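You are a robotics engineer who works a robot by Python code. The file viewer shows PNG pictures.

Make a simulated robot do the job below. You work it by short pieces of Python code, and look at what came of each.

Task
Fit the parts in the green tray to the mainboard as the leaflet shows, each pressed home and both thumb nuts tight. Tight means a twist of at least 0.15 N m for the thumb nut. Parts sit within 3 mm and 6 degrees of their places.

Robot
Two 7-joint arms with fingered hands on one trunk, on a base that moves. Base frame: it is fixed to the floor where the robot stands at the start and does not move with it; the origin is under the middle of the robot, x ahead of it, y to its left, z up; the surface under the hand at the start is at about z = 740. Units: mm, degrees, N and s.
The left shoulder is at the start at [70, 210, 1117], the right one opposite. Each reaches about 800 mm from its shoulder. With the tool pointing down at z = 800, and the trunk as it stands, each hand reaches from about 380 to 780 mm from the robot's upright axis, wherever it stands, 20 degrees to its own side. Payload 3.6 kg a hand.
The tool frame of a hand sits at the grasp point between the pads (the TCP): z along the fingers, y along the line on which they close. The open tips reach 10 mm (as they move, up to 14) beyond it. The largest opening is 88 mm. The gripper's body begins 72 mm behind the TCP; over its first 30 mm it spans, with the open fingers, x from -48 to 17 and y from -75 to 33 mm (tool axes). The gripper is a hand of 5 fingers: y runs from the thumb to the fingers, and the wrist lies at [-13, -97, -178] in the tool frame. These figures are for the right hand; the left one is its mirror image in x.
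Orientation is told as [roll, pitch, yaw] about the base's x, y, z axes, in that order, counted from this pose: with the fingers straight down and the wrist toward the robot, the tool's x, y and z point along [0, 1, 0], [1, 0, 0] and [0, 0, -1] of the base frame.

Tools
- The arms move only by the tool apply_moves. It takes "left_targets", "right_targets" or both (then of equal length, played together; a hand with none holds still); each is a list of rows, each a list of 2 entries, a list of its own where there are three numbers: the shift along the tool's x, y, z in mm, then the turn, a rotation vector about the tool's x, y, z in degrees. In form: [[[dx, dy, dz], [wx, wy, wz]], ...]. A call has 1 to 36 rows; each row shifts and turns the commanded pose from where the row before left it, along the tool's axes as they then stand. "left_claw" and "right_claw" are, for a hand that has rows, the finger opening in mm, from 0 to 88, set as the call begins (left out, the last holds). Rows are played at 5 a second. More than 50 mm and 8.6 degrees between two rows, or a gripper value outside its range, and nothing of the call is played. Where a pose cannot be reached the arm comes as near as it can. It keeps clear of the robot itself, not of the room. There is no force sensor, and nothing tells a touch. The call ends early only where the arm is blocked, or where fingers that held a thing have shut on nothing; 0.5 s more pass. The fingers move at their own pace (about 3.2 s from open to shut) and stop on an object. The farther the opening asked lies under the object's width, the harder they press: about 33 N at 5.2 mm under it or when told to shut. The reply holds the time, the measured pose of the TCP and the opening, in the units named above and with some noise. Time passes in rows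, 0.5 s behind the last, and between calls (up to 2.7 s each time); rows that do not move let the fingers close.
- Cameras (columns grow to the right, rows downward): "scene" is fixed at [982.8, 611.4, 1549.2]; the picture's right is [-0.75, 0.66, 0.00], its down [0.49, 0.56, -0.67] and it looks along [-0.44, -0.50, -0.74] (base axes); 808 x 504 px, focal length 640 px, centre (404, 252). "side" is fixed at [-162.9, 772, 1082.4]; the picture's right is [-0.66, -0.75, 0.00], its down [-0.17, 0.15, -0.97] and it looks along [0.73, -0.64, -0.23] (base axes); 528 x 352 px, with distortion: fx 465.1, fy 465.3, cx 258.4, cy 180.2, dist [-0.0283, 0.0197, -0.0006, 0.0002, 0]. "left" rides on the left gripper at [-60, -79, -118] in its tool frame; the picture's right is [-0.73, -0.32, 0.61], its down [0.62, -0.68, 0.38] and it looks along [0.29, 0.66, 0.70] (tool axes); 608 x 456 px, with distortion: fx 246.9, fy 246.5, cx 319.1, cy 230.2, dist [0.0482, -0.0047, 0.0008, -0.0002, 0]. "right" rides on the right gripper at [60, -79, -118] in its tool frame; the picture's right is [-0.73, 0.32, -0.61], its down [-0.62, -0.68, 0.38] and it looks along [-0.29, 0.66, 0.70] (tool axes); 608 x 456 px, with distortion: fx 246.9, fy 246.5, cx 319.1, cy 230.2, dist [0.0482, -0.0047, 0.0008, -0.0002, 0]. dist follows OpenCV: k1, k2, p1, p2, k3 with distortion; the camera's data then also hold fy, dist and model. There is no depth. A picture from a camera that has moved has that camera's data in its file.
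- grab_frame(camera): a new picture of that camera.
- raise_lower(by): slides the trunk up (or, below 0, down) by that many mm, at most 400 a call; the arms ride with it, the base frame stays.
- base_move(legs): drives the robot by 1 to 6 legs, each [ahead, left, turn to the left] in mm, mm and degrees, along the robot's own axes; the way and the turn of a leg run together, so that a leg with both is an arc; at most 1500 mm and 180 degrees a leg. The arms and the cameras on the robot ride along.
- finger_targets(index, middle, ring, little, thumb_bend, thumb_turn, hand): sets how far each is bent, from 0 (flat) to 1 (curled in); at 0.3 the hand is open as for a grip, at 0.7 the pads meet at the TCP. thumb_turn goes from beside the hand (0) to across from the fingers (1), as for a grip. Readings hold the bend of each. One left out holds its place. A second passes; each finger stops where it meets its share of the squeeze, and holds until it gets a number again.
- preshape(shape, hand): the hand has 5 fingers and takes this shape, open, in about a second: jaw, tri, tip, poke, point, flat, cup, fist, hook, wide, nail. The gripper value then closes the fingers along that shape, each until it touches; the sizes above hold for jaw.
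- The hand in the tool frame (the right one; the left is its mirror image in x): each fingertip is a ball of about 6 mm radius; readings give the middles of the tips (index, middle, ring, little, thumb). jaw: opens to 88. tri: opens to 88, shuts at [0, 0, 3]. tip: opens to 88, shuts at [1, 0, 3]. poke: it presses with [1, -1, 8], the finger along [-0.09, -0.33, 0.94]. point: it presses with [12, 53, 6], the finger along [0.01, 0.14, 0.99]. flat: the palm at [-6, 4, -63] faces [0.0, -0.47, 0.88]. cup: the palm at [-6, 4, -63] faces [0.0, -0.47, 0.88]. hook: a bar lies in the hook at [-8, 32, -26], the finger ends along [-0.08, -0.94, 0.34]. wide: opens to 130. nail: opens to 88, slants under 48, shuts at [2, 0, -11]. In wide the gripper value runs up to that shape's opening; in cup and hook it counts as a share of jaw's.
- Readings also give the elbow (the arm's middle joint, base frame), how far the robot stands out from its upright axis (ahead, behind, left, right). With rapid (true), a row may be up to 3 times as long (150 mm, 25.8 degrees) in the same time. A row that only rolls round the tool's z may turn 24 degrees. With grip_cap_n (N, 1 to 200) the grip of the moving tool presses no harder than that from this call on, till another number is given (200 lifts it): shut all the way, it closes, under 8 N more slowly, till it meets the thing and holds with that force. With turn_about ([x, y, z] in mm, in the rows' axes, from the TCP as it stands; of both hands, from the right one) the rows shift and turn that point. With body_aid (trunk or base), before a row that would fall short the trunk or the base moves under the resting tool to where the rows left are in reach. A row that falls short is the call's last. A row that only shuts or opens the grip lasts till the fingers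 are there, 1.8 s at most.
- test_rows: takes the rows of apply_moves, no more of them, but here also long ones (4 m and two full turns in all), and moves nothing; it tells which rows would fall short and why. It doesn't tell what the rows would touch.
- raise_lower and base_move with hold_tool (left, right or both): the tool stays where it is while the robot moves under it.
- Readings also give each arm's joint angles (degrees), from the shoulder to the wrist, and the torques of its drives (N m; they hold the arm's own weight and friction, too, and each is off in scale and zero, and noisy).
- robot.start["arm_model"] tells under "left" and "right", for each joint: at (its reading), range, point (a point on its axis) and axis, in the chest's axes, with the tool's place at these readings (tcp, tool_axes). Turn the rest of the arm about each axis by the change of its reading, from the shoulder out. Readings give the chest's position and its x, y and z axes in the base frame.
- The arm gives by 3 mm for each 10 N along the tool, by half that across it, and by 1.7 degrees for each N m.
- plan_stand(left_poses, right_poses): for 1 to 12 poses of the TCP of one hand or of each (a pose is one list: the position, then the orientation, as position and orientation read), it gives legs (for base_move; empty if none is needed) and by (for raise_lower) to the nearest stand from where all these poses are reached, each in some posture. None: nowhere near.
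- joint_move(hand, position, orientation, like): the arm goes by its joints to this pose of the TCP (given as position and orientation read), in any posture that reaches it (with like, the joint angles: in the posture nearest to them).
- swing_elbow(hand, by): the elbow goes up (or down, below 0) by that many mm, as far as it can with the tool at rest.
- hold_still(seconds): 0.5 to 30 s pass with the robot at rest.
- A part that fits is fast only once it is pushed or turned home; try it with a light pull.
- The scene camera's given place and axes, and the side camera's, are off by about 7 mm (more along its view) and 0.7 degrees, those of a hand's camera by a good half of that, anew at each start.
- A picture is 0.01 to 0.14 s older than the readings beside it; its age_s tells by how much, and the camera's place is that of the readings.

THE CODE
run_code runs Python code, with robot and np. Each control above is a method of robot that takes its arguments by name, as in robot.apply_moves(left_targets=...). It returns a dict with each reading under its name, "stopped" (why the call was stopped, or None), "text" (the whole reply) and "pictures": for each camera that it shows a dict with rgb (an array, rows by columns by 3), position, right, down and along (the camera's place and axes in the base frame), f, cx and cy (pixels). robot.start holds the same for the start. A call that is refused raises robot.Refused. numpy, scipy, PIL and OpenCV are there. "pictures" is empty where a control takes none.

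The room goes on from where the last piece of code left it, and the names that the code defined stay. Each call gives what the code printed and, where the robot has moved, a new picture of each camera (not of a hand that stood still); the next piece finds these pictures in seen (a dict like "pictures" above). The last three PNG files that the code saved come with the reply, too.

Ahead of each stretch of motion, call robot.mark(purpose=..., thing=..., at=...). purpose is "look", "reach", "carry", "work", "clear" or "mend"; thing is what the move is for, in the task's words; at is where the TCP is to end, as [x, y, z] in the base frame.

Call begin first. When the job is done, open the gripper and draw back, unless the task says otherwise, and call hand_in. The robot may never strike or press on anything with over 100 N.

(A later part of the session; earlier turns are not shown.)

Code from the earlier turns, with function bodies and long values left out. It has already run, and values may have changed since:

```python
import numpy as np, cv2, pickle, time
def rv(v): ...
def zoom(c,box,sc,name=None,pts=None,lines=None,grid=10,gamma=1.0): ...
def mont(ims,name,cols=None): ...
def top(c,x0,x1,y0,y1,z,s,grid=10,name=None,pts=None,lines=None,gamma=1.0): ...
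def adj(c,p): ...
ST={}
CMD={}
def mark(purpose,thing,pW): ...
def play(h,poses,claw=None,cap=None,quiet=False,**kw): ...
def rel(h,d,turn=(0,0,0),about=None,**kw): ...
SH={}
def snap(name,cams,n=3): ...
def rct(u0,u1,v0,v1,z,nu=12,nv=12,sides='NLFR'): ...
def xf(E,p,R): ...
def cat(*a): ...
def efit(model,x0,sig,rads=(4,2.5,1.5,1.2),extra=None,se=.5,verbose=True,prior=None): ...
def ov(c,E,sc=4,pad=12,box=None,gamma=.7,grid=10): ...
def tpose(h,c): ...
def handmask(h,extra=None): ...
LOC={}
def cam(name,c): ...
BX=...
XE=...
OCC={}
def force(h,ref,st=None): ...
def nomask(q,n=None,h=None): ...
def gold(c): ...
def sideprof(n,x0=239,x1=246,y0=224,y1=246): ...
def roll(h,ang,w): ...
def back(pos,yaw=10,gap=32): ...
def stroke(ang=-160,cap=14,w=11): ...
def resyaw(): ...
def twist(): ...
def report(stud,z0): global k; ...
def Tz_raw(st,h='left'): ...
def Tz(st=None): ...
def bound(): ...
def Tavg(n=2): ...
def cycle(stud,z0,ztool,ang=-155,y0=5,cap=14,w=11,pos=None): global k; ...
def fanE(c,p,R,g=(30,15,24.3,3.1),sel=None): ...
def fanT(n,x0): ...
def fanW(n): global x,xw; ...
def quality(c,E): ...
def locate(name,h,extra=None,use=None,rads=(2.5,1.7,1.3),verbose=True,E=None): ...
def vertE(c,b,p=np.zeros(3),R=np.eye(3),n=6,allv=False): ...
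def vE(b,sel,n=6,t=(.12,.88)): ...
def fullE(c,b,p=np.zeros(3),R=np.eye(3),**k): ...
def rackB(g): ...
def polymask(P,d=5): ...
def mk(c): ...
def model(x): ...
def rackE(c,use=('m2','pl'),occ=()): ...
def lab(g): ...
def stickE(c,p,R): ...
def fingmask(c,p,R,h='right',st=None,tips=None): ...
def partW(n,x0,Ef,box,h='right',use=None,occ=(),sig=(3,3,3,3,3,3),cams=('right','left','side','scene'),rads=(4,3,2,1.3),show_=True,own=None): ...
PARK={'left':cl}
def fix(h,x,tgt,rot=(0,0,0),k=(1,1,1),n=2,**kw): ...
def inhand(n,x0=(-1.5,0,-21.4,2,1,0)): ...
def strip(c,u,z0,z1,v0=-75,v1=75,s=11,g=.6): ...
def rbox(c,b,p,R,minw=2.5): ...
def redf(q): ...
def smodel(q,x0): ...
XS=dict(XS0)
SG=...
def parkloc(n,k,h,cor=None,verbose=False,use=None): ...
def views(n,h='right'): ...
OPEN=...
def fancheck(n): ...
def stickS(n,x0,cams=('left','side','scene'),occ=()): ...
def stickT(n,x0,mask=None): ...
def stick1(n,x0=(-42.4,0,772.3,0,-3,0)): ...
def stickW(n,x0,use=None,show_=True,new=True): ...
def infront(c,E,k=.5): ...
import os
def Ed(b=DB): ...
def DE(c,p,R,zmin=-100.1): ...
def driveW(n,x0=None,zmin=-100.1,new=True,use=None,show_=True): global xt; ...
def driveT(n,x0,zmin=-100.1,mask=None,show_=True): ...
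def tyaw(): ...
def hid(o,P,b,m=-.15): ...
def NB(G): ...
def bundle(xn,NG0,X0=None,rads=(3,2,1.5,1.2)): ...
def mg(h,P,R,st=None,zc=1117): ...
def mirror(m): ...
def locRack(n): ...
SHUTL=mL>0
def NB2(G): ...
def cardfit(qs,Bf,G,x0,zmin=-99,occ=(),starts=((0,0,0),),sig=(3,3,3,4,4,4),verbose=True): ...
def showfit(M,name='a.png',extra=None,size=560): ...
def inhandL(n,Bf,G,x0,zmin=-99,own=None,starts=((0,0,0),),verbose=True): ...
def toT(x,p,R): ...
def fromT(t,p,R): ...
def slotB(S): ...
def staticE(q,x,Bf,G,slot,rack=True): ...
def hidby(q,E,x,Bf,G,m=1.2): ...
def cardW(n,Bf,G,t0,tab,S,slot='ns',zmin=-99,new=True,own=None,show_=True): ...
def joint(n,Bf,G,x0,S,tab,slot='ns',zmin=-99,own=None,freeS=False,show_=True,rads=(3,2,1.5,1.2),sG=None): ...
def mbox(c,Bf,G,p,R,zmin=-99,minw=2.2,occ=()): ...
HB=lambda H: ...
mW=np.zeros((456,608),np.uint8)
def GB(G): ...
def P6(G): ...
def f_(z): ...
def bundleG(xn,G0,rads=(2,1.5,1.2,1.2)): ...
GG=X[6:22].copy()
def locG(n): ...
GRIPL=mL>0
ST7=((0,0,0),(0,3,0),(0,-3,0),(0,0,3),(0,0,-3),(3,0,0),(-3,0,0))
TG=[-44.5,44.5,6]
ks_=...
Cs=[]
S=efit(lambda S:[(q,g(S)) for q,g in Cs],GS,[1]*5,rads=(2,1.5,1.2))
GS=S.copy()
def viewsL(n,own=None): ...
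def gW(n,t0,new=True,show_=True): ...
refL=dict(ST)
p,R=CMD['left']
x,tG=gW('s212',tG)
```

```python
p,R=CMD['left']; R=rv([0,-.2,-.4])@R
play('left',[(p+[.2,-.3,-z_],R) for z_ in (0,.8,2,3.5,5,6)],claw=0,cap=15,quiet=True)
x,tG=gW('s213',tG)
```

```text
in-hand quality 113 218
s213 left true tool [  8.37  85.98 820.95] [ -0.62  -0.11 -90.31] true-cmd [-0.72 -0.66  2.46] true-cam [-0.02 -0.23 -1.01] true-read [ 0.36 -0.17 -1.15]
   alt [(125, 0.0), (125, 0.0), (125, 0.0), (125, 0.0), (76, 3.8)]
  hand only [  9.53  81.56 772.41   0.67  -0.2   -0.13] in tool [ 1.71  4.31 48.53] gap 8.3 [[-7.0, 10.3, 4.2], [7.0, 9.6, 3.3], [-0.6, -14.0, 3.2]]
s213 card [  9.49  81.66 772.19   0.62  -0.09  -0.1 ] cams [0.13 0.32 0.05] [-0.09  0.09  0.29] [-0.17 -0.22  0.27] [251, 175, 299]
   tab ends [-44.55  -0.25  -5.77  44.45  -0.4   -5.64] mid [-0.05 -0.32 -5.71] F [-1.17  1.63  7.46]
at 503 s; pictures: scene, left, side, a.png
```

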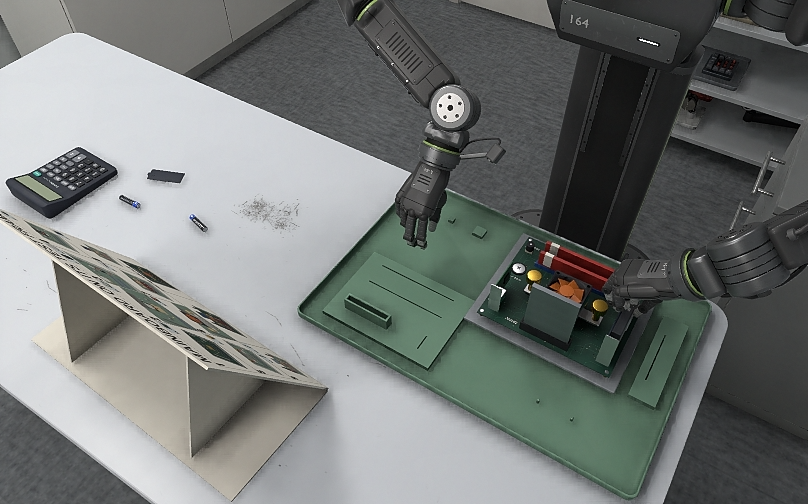

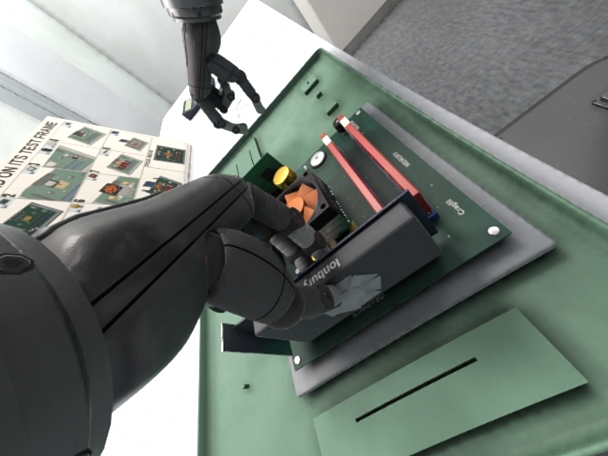

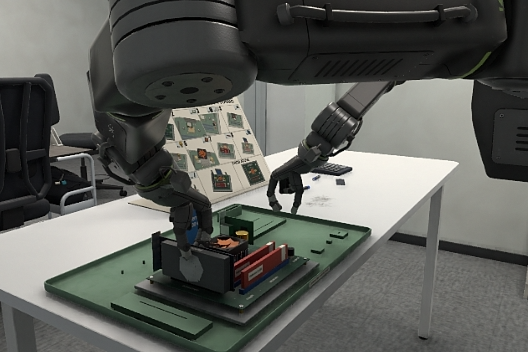

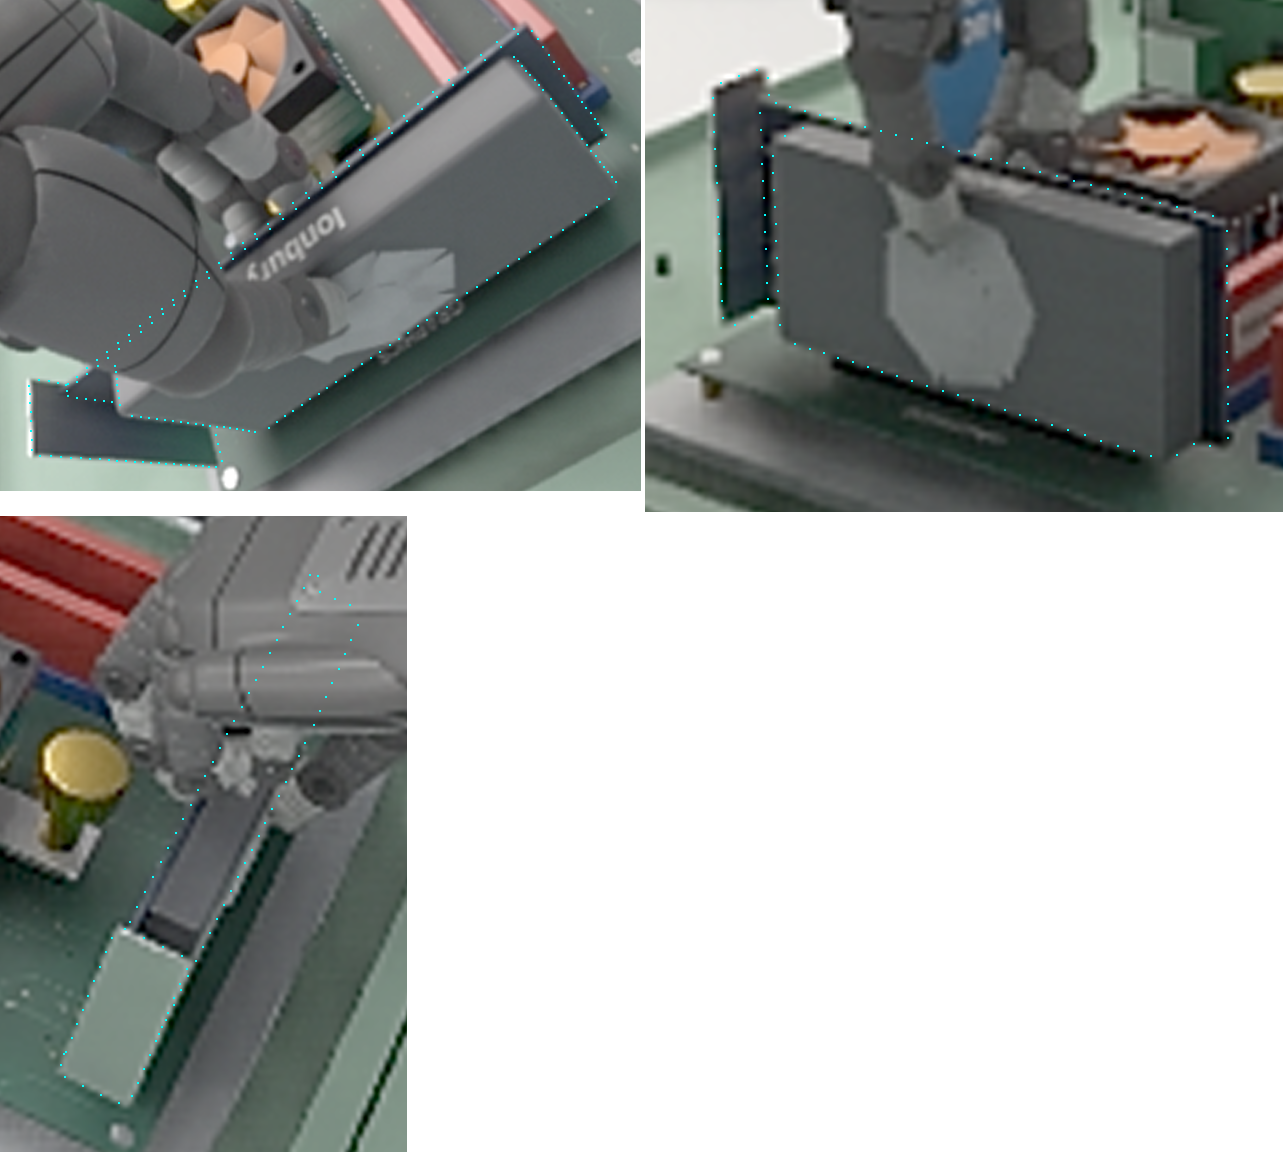

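```python
rel('left',[0,.2,-5.5],n=4,claw=0,cap=20,quiet=True)
x,tG=gW('s214',tG,show_=False)
d=tpose('left',LOC['s214','left'])[0][2]-CMD['left'][0][2]
assert abs(x[2]-772.2)<1 and np.abs(x[3:]).max()<3
rel('left',[0,0,d+.3+1.2+1.7],n=4,quiet=True)
x,tG=gW('s215',tG)
```

```text
in-hand quality 118 218
s214 left true tool [  8.06  86.23 818.98] [ -0.64  -0.26 -90.24] true-cmd [-1.03 -0.61  6.  ] true-cam [-1.69  0.21  0.25] true-read [ 0.25  1.06 -1.92]
   alt [(127, 0.0), (127, 0.0), (127, 0.0), (80, 3.8), (62, 1.7)]
  hand only [  9.34  81.89 772.24   0.13   0.01  -0.22] in tool [ 1.82  4.12 46.75] gap 8.0 [[-8.3, 8.7, 3.2], [9.0, 8.6, 2.9], [-0.6, -14.0, 3.2]]
s214 card [  9.41  81.96 771.72   0.13   0.08  -0.14] cams [0.13 0.56 0.16] [-0.14  0.09  0.27] [-0.15 -0.22  0.25] [249, 169, 288]
   tab ends [-44.65   0.04  -6.11  44.35  -0.18  -6.24] mid [-0.15 -0.07 -6.17] F [-3.24  0.56 15.9 ]
  in-hand quality 114 218
s215 left true tool [  8.17  86.42 820.35] [ -0.88  -0.22 -90.29] true-cmd [-0.93 -0.41 -1.83] true-cam [-1.23 -0.   -0.31] true-read [-0.32 -0.31  0.15]
   alt [(129, 0.0), (128, 0.0), (128, 0.0), (127, 0.0), (79, 3.7)]
  hand only [  9.31  81.91 772.22   0.14  -0.01  -0.24] in tool [ 1.9   4.33 48.12] gap 7.6 [[-8.0, 8.7, 3.7], [9.0, 9.7, 3.5], [-0.6, -14.0, 3.2]]
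s215 card [  9.16  81.69 771.09   0.22   0.24   0.03] cams [0.07 0.24 0.04] [-0.09  0.12  0.3 ] [-0.16 -0.18  0.25] [247, 173, 287]
   tab ends [-44.91  -0.36  -6.62  44.09  -0.31  -6.99] mid [-0.41 -0.33 -6.81] F [-3.47 -1.83 -2.5 ]
at 505 s; pictures: scene, side, a.png
```

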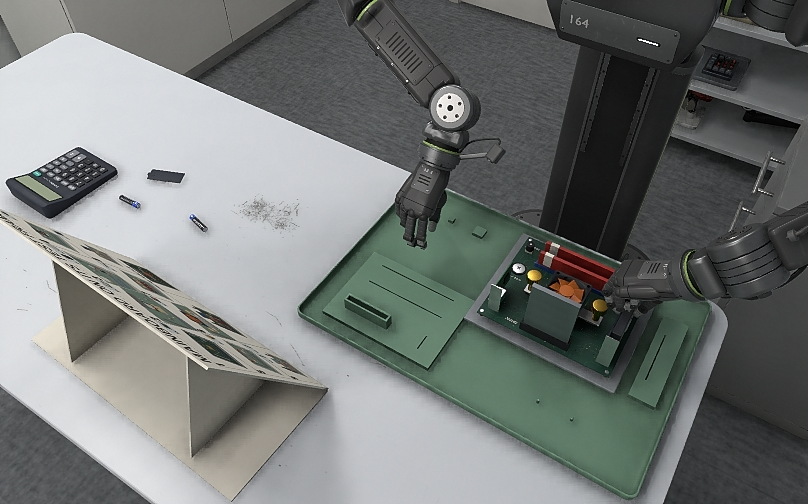

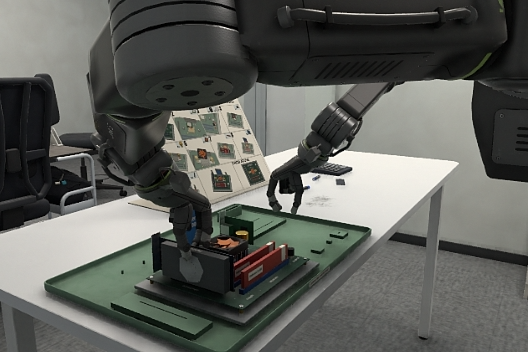

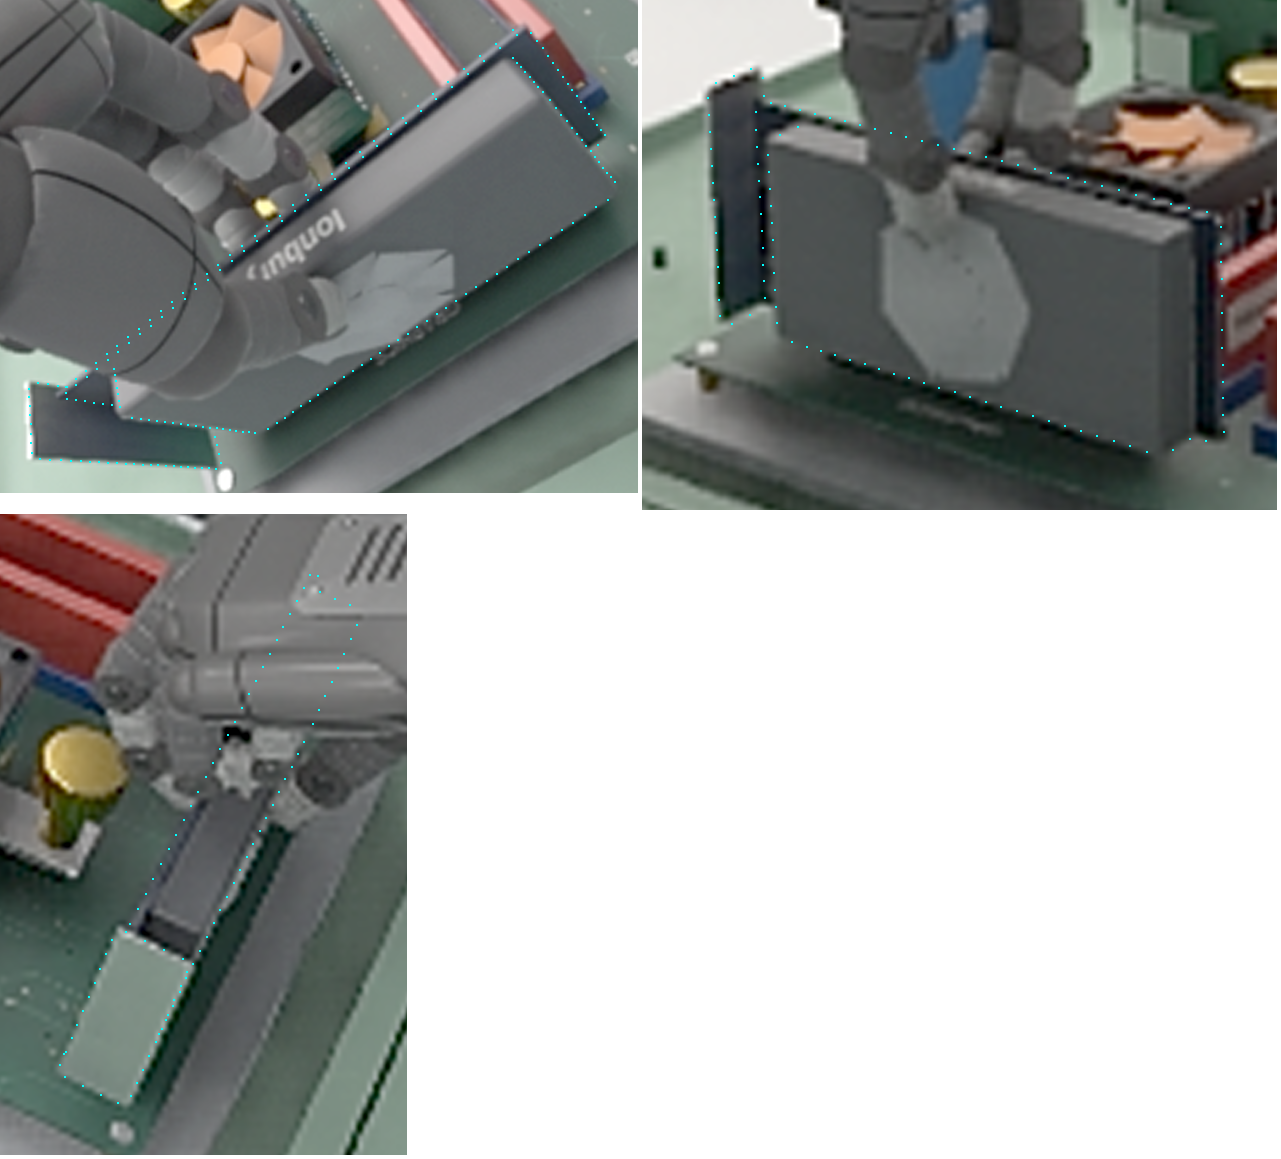

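```python
for n in SH:
    if n[0]=='s' and n[1:].isdigit() and 113<=int(n[1:])<=177:
        st=SH[n]['st']; tc_=(tpose('right',LOC[n,'right'])[0]-SH[n]['cmd']['right'][0]) if (n,'right') in LOC else np.full(3,np.nan)
        print(n,st['t'],st['right_shape'][:4],'gap',st['right_finger_gap'],'cmd',np.round(SH[n]['cmd']['right'][0],1),'dz %.1f'%tc_[2],np.round(XS[n],1) if n in XS else '')
```

```text
s113 346.1 tri gap 0.2 cmd [  85.8 -215.9  792.2] dz -1.6 
s114 348.6 tri gap 0.2 cmd [-42.5  -1.4 808.5] dz -1.0 [-44.2  -0.5 786.1   1.3   0.2  -1.6]
s115 349.8 tri gap 0.2 cmd [-40.8  -0.2 802.1] dz -1.7 [-41.7   0.9 778.8   0.8  -1.3   1.7]
s116 350.8 tri gap 0.2 cmd [-41.2  -0.9 801.6] dz -1.2 [-42.3  -0.5 778.7   0.6   0.4   0. ]
s117 351.6 tri gap 0.2 cmd [-40.9  -0.5 794.6] dz 3.9 [-42.2  -1.  777.4  -0.6   0.9   0. ]
s118 352.7 tri gap 0.2 cmd [-40.9   0.8 796.1] dz 2.4 [-42.2  -1.1 777.3  -0.5   0.9   0.1]
s119 353.3 tri gap 0.2 cmd [-40.9   0.6 800.4] dz -1.5 [-42.2  -1.  777.3  -0.5   0.9   0.1]
s120 353.7 tri gap 0.2 cmd [-40.9   0.6 801.6] dz -1.4 [-42.5  -0.6 778.7  -3.    0.4  -0.2]
s121 354.5 tri gap 0.2 cmd [-40.5   0.2 801. ] dz -0.6 [-42.6  -0.6 778.9  -3.3  -0.3  -0.3]
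s122 355.7 tri gap 0.2 cmd [-40.    1.2 798. ] dz 1.3 [-42.   -0.1 778.   -2.1   0.6   0.5]
s123 356.8 tri gap 0.2 cmd [-41.3   0.6 797.5] dz 1.0 [-42.5   0.2 777.4  -1.9  -1.5   0.1]
s124 357.6 tri gap 0.2 cmd [-41.3   0.1 795. ] dz 2.4 [-42.6   0.1 776.8  -0.7  -3.3   0.1]
s125 358.5 tri gap 0.2 cmd [-42.    0.1 795. ] dz 2.5 [-42.6   0.1 776.8  -0.7  -3.1   0.1]
s126 359.7 tri gap 0.2 cmd [-40.2   0.4 791. ] dz 5.7 [-42.7   0.2 776.4  -1.1  -4.2   0.1]
s127 360.7 tri gap 0.2 cmd [-42.5   0.1 797.6] dz -0.1 [-42.7   0.3 776.4  -1.   -4.3   0.2]
s128 361.8 tri gap 14.7 cmd [-42.2  -0.9 798.6] dz -0.8 [-43.1   0.2 776.4  -1.1  -7.9   0.2]
s129 363.1 tri gap 15.0 cmd [-43.7  -0.9 805.6] dz -1.6 [-43.1   0.2 776.4  -1.1  -8.1   0.2]
s130 366.5 tri gap 0.1 cmd [-44.8 -51.  801. ] dz -1.5 [-43.5   0.3 776.3  -0.9 -11.3   0.1]
s131 367.4 tri gap 0.1 cmd [-40.6 -51.  798.5] dz 0.8 [-42.7   0.2 776.6  -0.7  -2.7  -0. ]
s132 368.3 tri gap 0.6 cmd [-39.6 -50.5 795.5] dz 1.7 [-42.    0.1 776.1   0.3   4.    0.1]
s133 369.2 tri gap 0.5 cmd [-41.  -51.1 792.5] dz 3.4 [-42.2   0.  775.9   0.9   2.6  -0. ]
s134 369.9 tri gap 1.5 cmd [-41.4 -51.8 789.9] dz 4.8 [-42.5   0.  775.5   1.6  -0.6   0. ]
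s135 374.4 tri gap 0.1 cmd [-42.   2. 816.] dz -0.5 [-42.4  -0.1 775.6   1.6  -0.    0.1]
s136 375.9 tri gap 0.1 cmd [-43.6   5.  802.5] dz 7.2 [-43.1  -0.1 774.4  -0.2  -8.3   0. ]
s137 376.9 tri gap 0.1 cmd [-40.2   3.  802.5] dz 6.2 [-42.5   0.  773.7  -0.8  -1.4   0. ]
s138 378.2 tri gap 0.1 cmd [-39.5   4.  796.5] dz 11.0 [-41.9   0.  772.4  -0.1   6.    0.1]
s139 379.2 tri gap 0.1 cmd [-41.8   4.  795.7] dz 9.6 [-42.4  -0.  772.1   0.   -2.3   0.1]
s140 383.1 tri gap 20.8 cmd [ 123.7 -216.   797. ] dz -2.5 
s141 387.2 tri gap 2.1 cmd [ 123.3 -216.   794.3] dz nan 
s142 390.0 tri gap 2.0 cmd [-65.   -1.3 809. ] dz -0.2 [-67.9   0.  784.8  -0.5   1.2  -2.5]
s143 391.1 tri gap 1.6 cmd [-63.5  -1.3 803.6] dz -0.9 [-65.7   1.5 778.8   1.    2.5  -0.4]
s144 391.7 tri gap 1.1 cmd [-64.3  -2.4 803.2] dz -0.6 [-66.1   1.  778.5   0.9   1.8   0. ]
s145 392.0 tri gap 1.2 cmd [-64.4  -3.6 803.2] dz -0.8 [-66.1   0.7 778.5   1.1   1.9   0.1]
s146 392.6 tri gap 1.2 cmd [-64.4  -4.4 803.5] dz -0.3 [-66.5  -0.9 779.    2.2   1.7   0.8]
s147 393.4 tri gap 1.5 cmd [-64.1  -2.7 802.1] dz -0.2 [-66.1  -0.8 778.1   1.1   2.1   0. ]
s148 394.5 tri gap 2.9 cmd [-64.3  -2.  797.6] dz 2.9 [-66.   -0.8 777.4   0.2   2.1   0. ]
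s149 395.2 tri gap 2.9 cmd [-64.3  -1.4 802.1] dz -1.2 [-66.1  -0.8 777.5   0.2   2.4   0.1]
s150 395.6 tri gap 2.9 cmd [-64.3  -1.5 803. ] dz -1.8 [-66.2  -0.8 777.5   0.2   1.2   0. ]
s151 396.7 tri gap 2.2 cmd [-64.9  -0.2 794. ] dz 5.9 [-66.2  -0.7 777.1  -0.4   1.5  -0. ]
s152 399.8 tri gap 13.3 cmd [-78.   -1.5 816.5] dz -1.4 [-66.3  -0.7 777.1  -0.6   0.5   0.1]
s153 401.3 tri gap 10.2 cmd [-78.3  -2.5 804. ] dz 8.2 [-65.7  -0.1 775.4  -0.2  -5.   -0. ]
s154 401.3 tri gap 10.2 cmd [-78.3  -2.5 804. ] dz 8.3 [-65.6  -0.1 775.3  -0.2  -5.1   0.1]
s155 403.2 tri gap 10.7 cmd [-77.6  -2.5 798.5] dz 8.7 [-66.9   0.2 773.3   0.9 -13.3   0.6]
s156 404.8 tri gap 12.0 cmd [-76.5  -1.  813.5] dz -1.4 [-66.4  -0.3 774.6  -1.8  -1.2   0. ]
s157 407.7 tri gap 0.0 cmd [-64.7  -6.5 802. ] dz 2.6 [-67.   -0.3 774.6  -1.7  -7.2  -0.1]
s158 411.5 fing gap 87.9 cmd [-40.   -4.5 816. ] dz -1.5 [-66.9  -0.3 774.6  -1.7  -5.4  -0. ]
s159 413.0 fing gap 83.4 cmd [-42  -5 803] dz 5.6 [-65.7  -0.1 774.4  -1.7   9.1   0. ]
s160 414.3 fing gap 78.0 cmd [-45.8  -7.5 799.5] dz 7.0 [-65.7  -0.1 773.9  -1.2  10.1   0. ]
s161 417.6 fing gap 104.4 cmd [-25.  -7. 815.] dz -1.5 [-66.4  -0.2 773.9  -1.5  -0.6   0. ]
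s162 418.9 fing gap 107.3 cmd [-23.2  -8.5 801. ] dz 4.9 [-66.7  -0.3 773.8  -1.6  -4.7  -0.1]
s163 420.2 fing gap 102.7 cmd [-20.2  -8.5 794.5] dz 10.0 [-65.8  -0.3 773.4  -1.    8.9   0. ]
s164 421.4 fing gap 99.7 cmd [-23.   -9.  791.5] dz 13.3 [-65.8  -0.3 773.1  -0.6  10.1  -0.1]
s165 422.5 fing gap 96.6 cmd [-25.6  -9.  792. ] dz 12.7 [-65.8  -0.1 772.9  -0.4   9.7  -0.1]
s166 423.5 fing gap 96.7 cmd [-28.   -9.6 792.8] dz 11.3 [-65.9  -0.2 772.4  -0.3   6.7  -0. ]
s167 424.6 fing gap 94.6 cmd [-29.8  -9.6 792.8] dz 11.8 [-65.9  -0.2 772.4  -0.2   6.7  -0. ]
s168 425.6 fing gap 94.3 cmd [-29.8  -9.6 796. ] dz 9.1 [-65.9  -0.2 772.5  -0.4   6.9  -0. ]
s169 427.9 fing gap 97.2 cmd [-29.8  -8.  799. ] dz -1.9 [-65.7  -0.  771.8  -0.4  10.2  -0.3]
s170 429.4 fing gap 100.2 cmd [-45  -7 819] dz -1.3 [-66.   -0.1 772.4   0.1   5.3   0.1]
s171 430.6 fing gap 100.0 cmd [-18.5   2.4 802.5] dz -1.0 
s172 431.6 fing gap 96.2 cmd [-24.7   2.4 801.5] dz -2.0 [-66.6  -0.1 772.6  -0.2  -2.2  -0. ]
s173 435.8 poke gap 0.0 cmd [-66.5  -8.  813. ] dz -0.3 [-66.4  -0.2 772.3   0.   -2.3  -0. ]
s174 436.9 poke gap 0.0 cmd [-68.3  -8.  801.5] dz 3.9 [-66.4  -0.2 772.2  -0.1  -2.6  -0. ]
s175 438.1 poke gap 0.0 cmd [-65.8  -8.  795.5] dz 9.0 [-66.6  -0.2 772.2  -0.1  -6.1  -0.1]
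s176 439.8 poke gap 0.0 cmd [-68.3  -8.  812. ] dz -0.7 [-66.   -0.2 772.1   0.    2.9   0.1]
s177 443.4 tri gap 79.4 cmd [ 180.3 -246.3  871. ] dz nan
at 505 s; pictures: none, as the robot has not moved
```

```python
ims=[]
for n in ('s114','s142'):
    xs=XS[n]
    for k in ('right','left','side'):
        ims.append(strip(nomask(cam(n,k)),xs[0]-.6,xs[2]-9,xs[2]+4,s=9))
mont(ims,'a.png',1)
ims=[]
for n,k in (('s100','left'),('s104','right'),('s107','right'),('s114','right'),('s100','scene')):
    if n in SH and k in SH[n]: ims.append(top(nomask(cam(n,k)),-74,-35,-75,75,771.2,9,grid=10,gamma=.6))
mont(ims[:4],'b.png',1)
print(SG,[f for f in os.listdir('.') if f.endswith('.png')])
```

```text
[  3.01  66.41  27.23   0.88  14.82  55.21   7.65  20.13 -44.93 -58.39] ['s_left.png', 'a.png', 'c.png', 's_scene.png', 's_side.png', 's_right.png', 'b.png']
at 505 s; pictures: a.png, b.png
```

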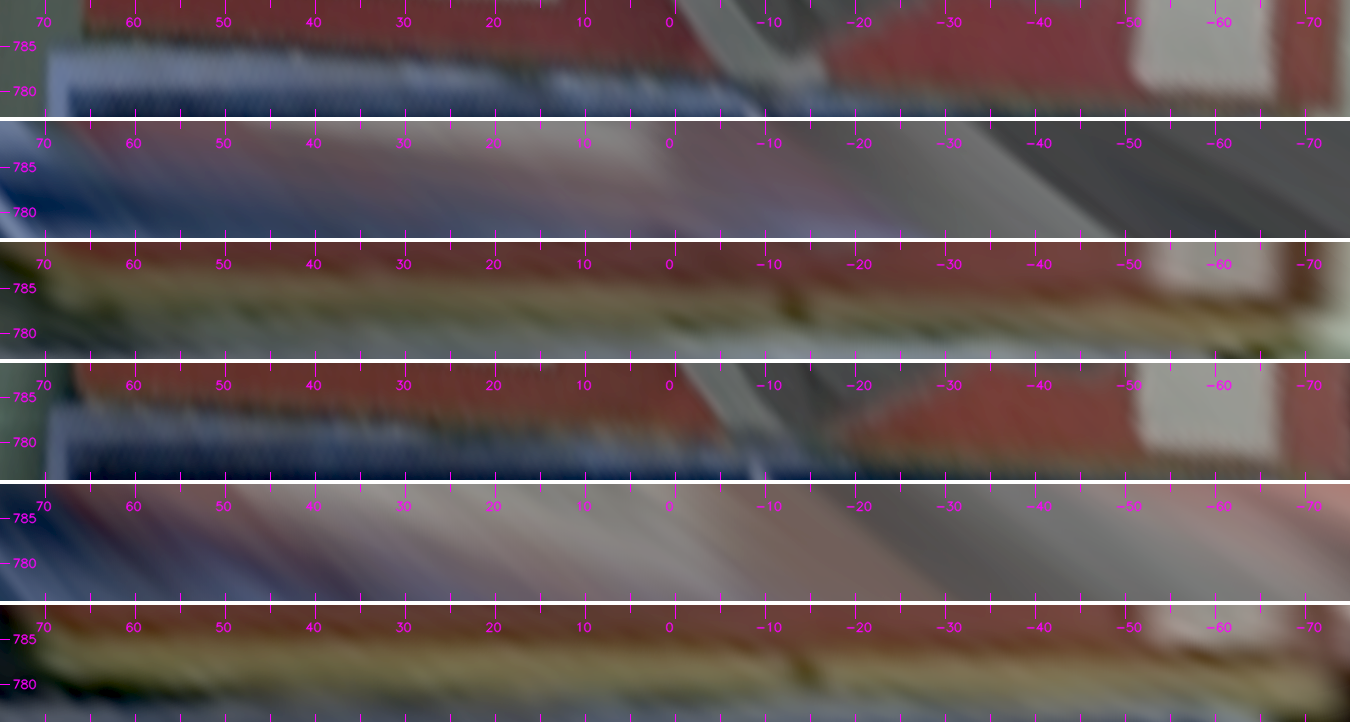

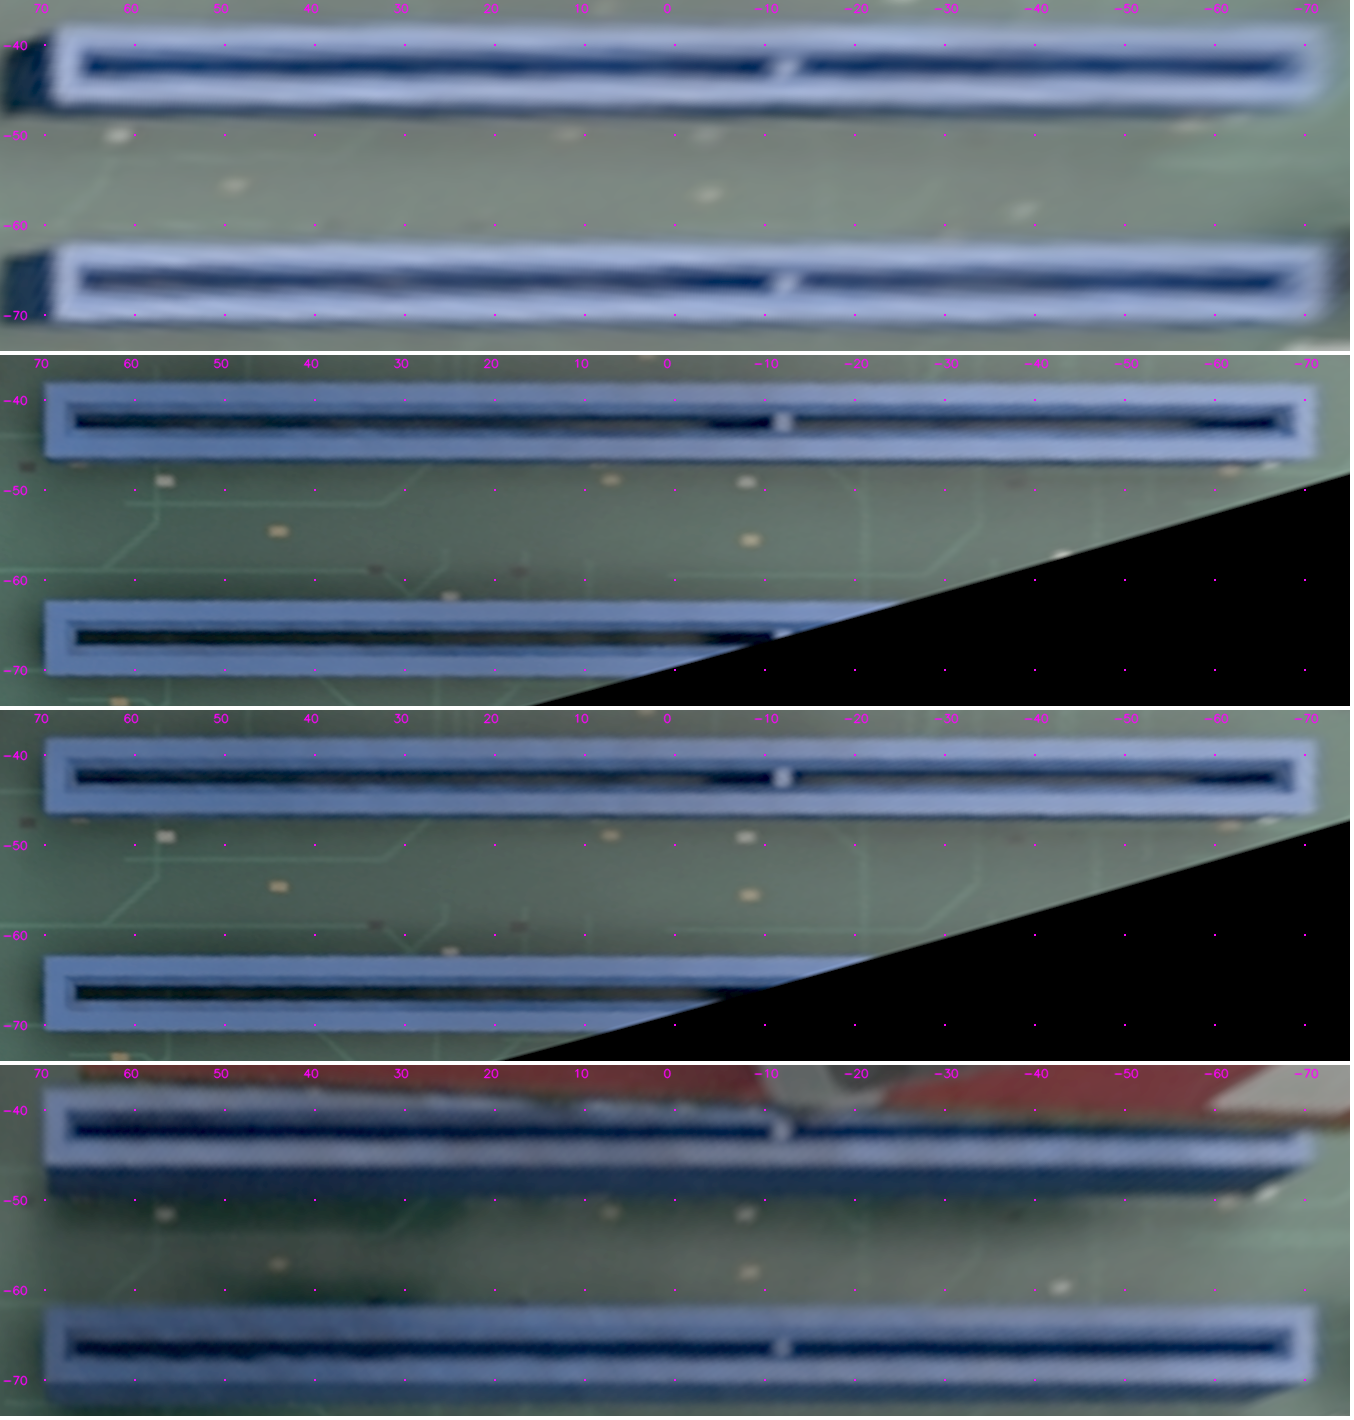

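```python
rel('left',[0,2.2,1.0],n=2,quiet=True)
x,tG=gW('s216',tG,show_=False)
```

```text
in-hand quality 114 218
s216 left true tool [  7.18  87.24 820.68] [ -1.03  -0.29 -90.37] true-cmd [-1.91 -1.79 -2.5 ] true-cam [-0.47  0.2   0.75] true-read [-0.75  0.65 -0.92]
   alt [(128, 0.0), (128, 0.0), (128, 0.0), (128, 0.0), (74, 3.9)]
  hand only [  9.22  81.64 771.28   0.21   0.24   0.  ] in tool [ 2.96  5.34 49.38] gap 8.3 [[-2.9, 10.3, 3.2], [9.1, 10.3, 4.1], [0.3, -12.3, 1.6]]
s216 card [  9.19  81.69 771.15   0.18   0.28   0.05] cams [0.08 0.16 0.  ] [-0.09  0.09  0.29] [-0.15 -0.19  0.23] [247, 173, 294]
   tab ends [-44.88  -0.38  -6.53  44.12  -0.3   -6.96] mid [-0.38 -0.34 -6.74] F [-7.61 -4.43 -4.75]
at 506 s; pictures: scene, side
```

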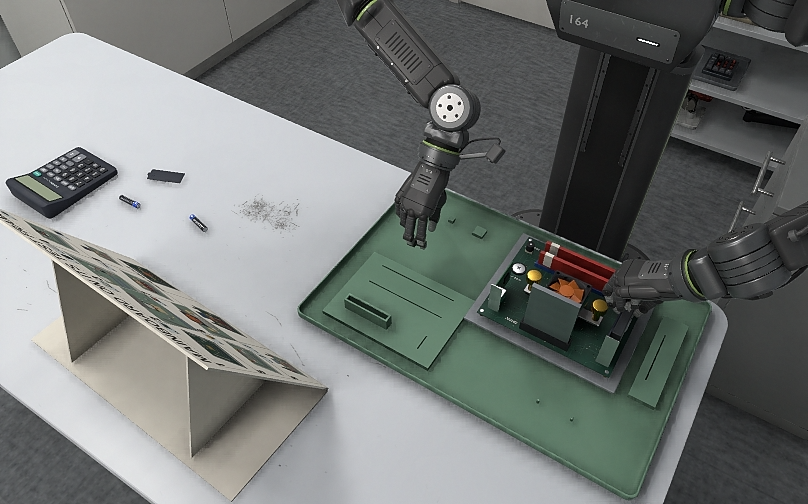

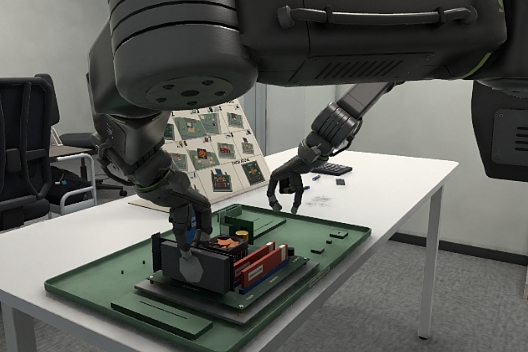

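```python
xG=XS['s214'].copy()
def stickL(n,x0,own,cams=('left','side','scene'),extra=(),mask=None,verbose=False):
    x0=np.array(x0,float); keep=OCC.pop(own); M=[]
    try:
        for i,b in enumerate(extra): OCC['tmp%d'%i]=b
        for k in cams:
            q=nomask(cam(n,k))
            if k=='left': q['mask']=handmask('left') if mask is None else mask
            M.append((redf(q),smodel(q,x0)(SG)))
    finally:
        OCC[own]=keep
        for i,b in enumerate(extra): OCC.pop('tmp%d'%i)
    mod=lambda x:[(q,xf(E,x[:3],rv(x[3:]))) for q,E in M]; res=[]
    for a in (-4,0,4):
        x=efit(mod,x0+[0,0,0,0,a,0],[.5,1,1,1,5,.3],rads=(2.5,1.7,1.3),verbose=False); res.append((sum(quality(q,E) for q,E in mod(x)),x))
    x=efit(mod,max(res,key=lambda r:r[0])[1],[5]*6,rads=(1.7,1.3),verbose=verbose); return x,mod(x)
for n in ('s206','s207','s209'):
    a1,M1=stickL(n,[-42.4,0,772.2,0,0,0],'m1'); a2,M2=stickL(n,[-66.3,0,772.2,0,0,0],'m2'); print(n,a1,a2)
for n in ('s142','s146','s151','s156','s161','s170','s173','s176'):
    print(n,end=' '); 
    k2=OCC['m2']; stick1(n); OCC['m2']=k2
q=M1[0][0]
mont([ov(q,cat(M1[0][1],M2[0][1]),7,box=(295,80,410,195),grid=0),zoom(SH['s207']['left'],(335,125,395,185),13,grid=0,gamma=.7)],'a.png')
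print(OCC)
```

```text
s206 [-41.63  -0.15 772.11   0.    -1.61   0.39] [-66.38  -0.85 772.07  -0.07   0.98   0.02]
s207 [-41.62  -0.26 772.11  -0.09  -1.4    0.33] [-65.91  -1.24 771.99  -0.11  -0.11  -0.01]
s209 [-41.68  -0.13 772.14  -0.09  -1.5    0.34] [-66.32  -0.91 772.1   -0.16   0.69   0.02]
s142 x [-42.42   0.05 772.33  -0.05  -2.51   0.04] 
  sd [0.13 0.16 0.15 0.19 0.38 0.08] [(24, 50, 0.09), (42, 68, 0.14), (25, 32, 0.17), (43, 43, 0.19)]
s146 x [-42.4    0.15 772.24   0.02  -2.09   0.02] 
  sd [0.14 0.13 0.14 0.17 0.4  0.08] [(27, 54, 0.07), (43, 68, 0.21), (22, 33, 0.16), (43, 43, 0.17)]
s151 x [-42.41   0.21 772.21  -0.05  -1.76   0.03] 
  sd [0.14 0.12 0.15 0.18 0.41 0.08] [(28, 59, 0.09), (41, 68, 0.18), (23, 33, 0.13), (43, 43, 0.13)]
s156 x [-42.43   0.18 772.13  -0.12   2.02   0.03] 
  sd [0.15 0.12 0.14 0.17 0.42 0.08] [(35, 66, 0.15), (48, 68, 0.29), (36, 43, 0.14), (43, 43, 0.13)]
s161 x [-42.16   0.16 772.36  -0.1    1.82  -0.01] 
  sd [0.1  0.13 0.13 0.15 0.28 0.06] [(52, 72, 0.17), (68, 68, 0.17), (35, 43, 0.11), (35, 43, 0.14)]
s170 x [-42.34   0.19 772.32  -0.04   1.02   0.01] 
  sd [0.11 0.11 0.13 0.15 0.32 0.07] [(75, 111, 0.08), (68, 68, 0.19), (44, 45, 0.13), (36, 44, 0.13)]
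s173 x [-42.36   0.14 772.26  -0.01   1.09   0.05] 
  sd [0.14 0.11 0.12 0.16 0.4  0.08] [(35, 62, 0.05), (54, 68, 0.24), (34, 45, 0.14), (44, 44, 0.14)]
s176 x [-42.58   0.17 772.25   0.05   1.38   0.03] 
  sd [0.15 0.12 0.12 0.16 0.42 0.08] [(33, 60, 0.06), (58, 68, 0.28), (34, 45, 0.14), (44, 44, 0.11)]
{'beep': [-68.5, -56.4, -96.6, -84.6, 764, 783], 'hs': [-13.7, 43.4, -28.5, 28.5, 764, 792.4], 'tabs': [6, 24, -61, 61, 764, 774.3], 'nutR': [4, 26, -63, -41.4, 794, 807.5], 'nutL': [4, 26, 41.4, 63, 794, 807.5], 'fan': [-14.6, 43.4, -28.8, 29.2, 792, 806.8], 'drive': [73.7, 81, -35, 35.3, 779, 866], 'nic': [15.3, 80.3, -90.7, -89, 772, 817.8], 'nicb': [79.3, 80.3, -92.4, -75, 772, 827.8], 'nicc': [59.6, 79.3, -89, -75.8, 786.3, 803.3], 'm1': [-45.6, -38.8, -66.5, 66.5, 772, 799.5], 'm2': [-69.3, -61.6, -66.5, 66.5, 772, 799.5]}
at 506 s; pictures: a.png
```

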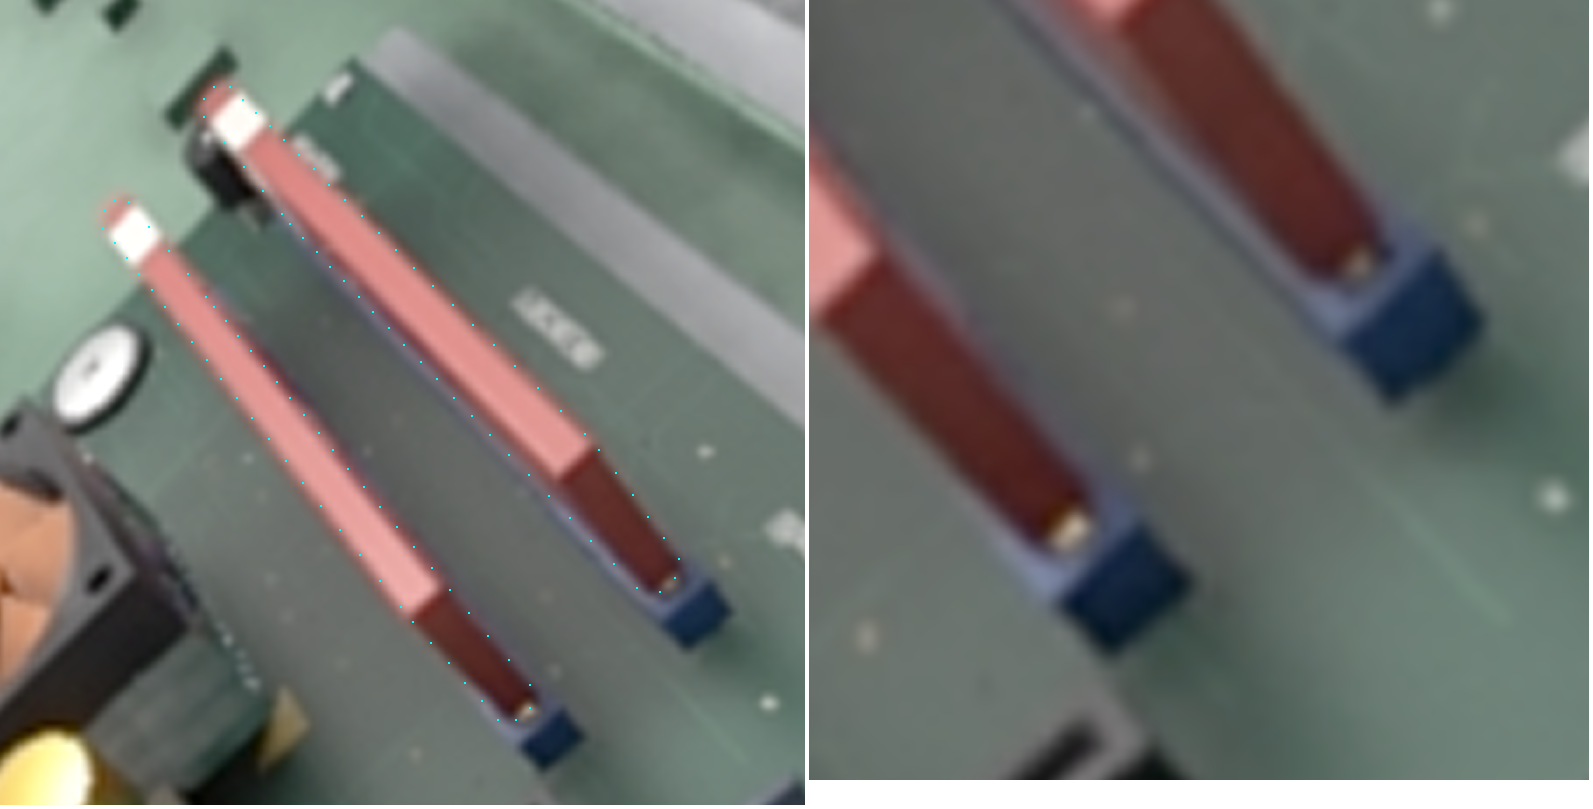

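```python
mont([zoom(SH['s194']['right'],(350,0,608,230),5,grid=0,gamma=.8)],'a.png')
mont([zoom(SH['s178']['right'],(400,0,608,300),4,grid=0,gamma=.8),zoom(SH['s140']['right'],(380,0,608,300),3.5,grid=0,gamma=.8)],'b.png')
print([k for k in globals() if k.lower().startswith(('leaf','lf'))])
```

```text
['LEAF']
at 506 s; pictures: a.png, b.png
```

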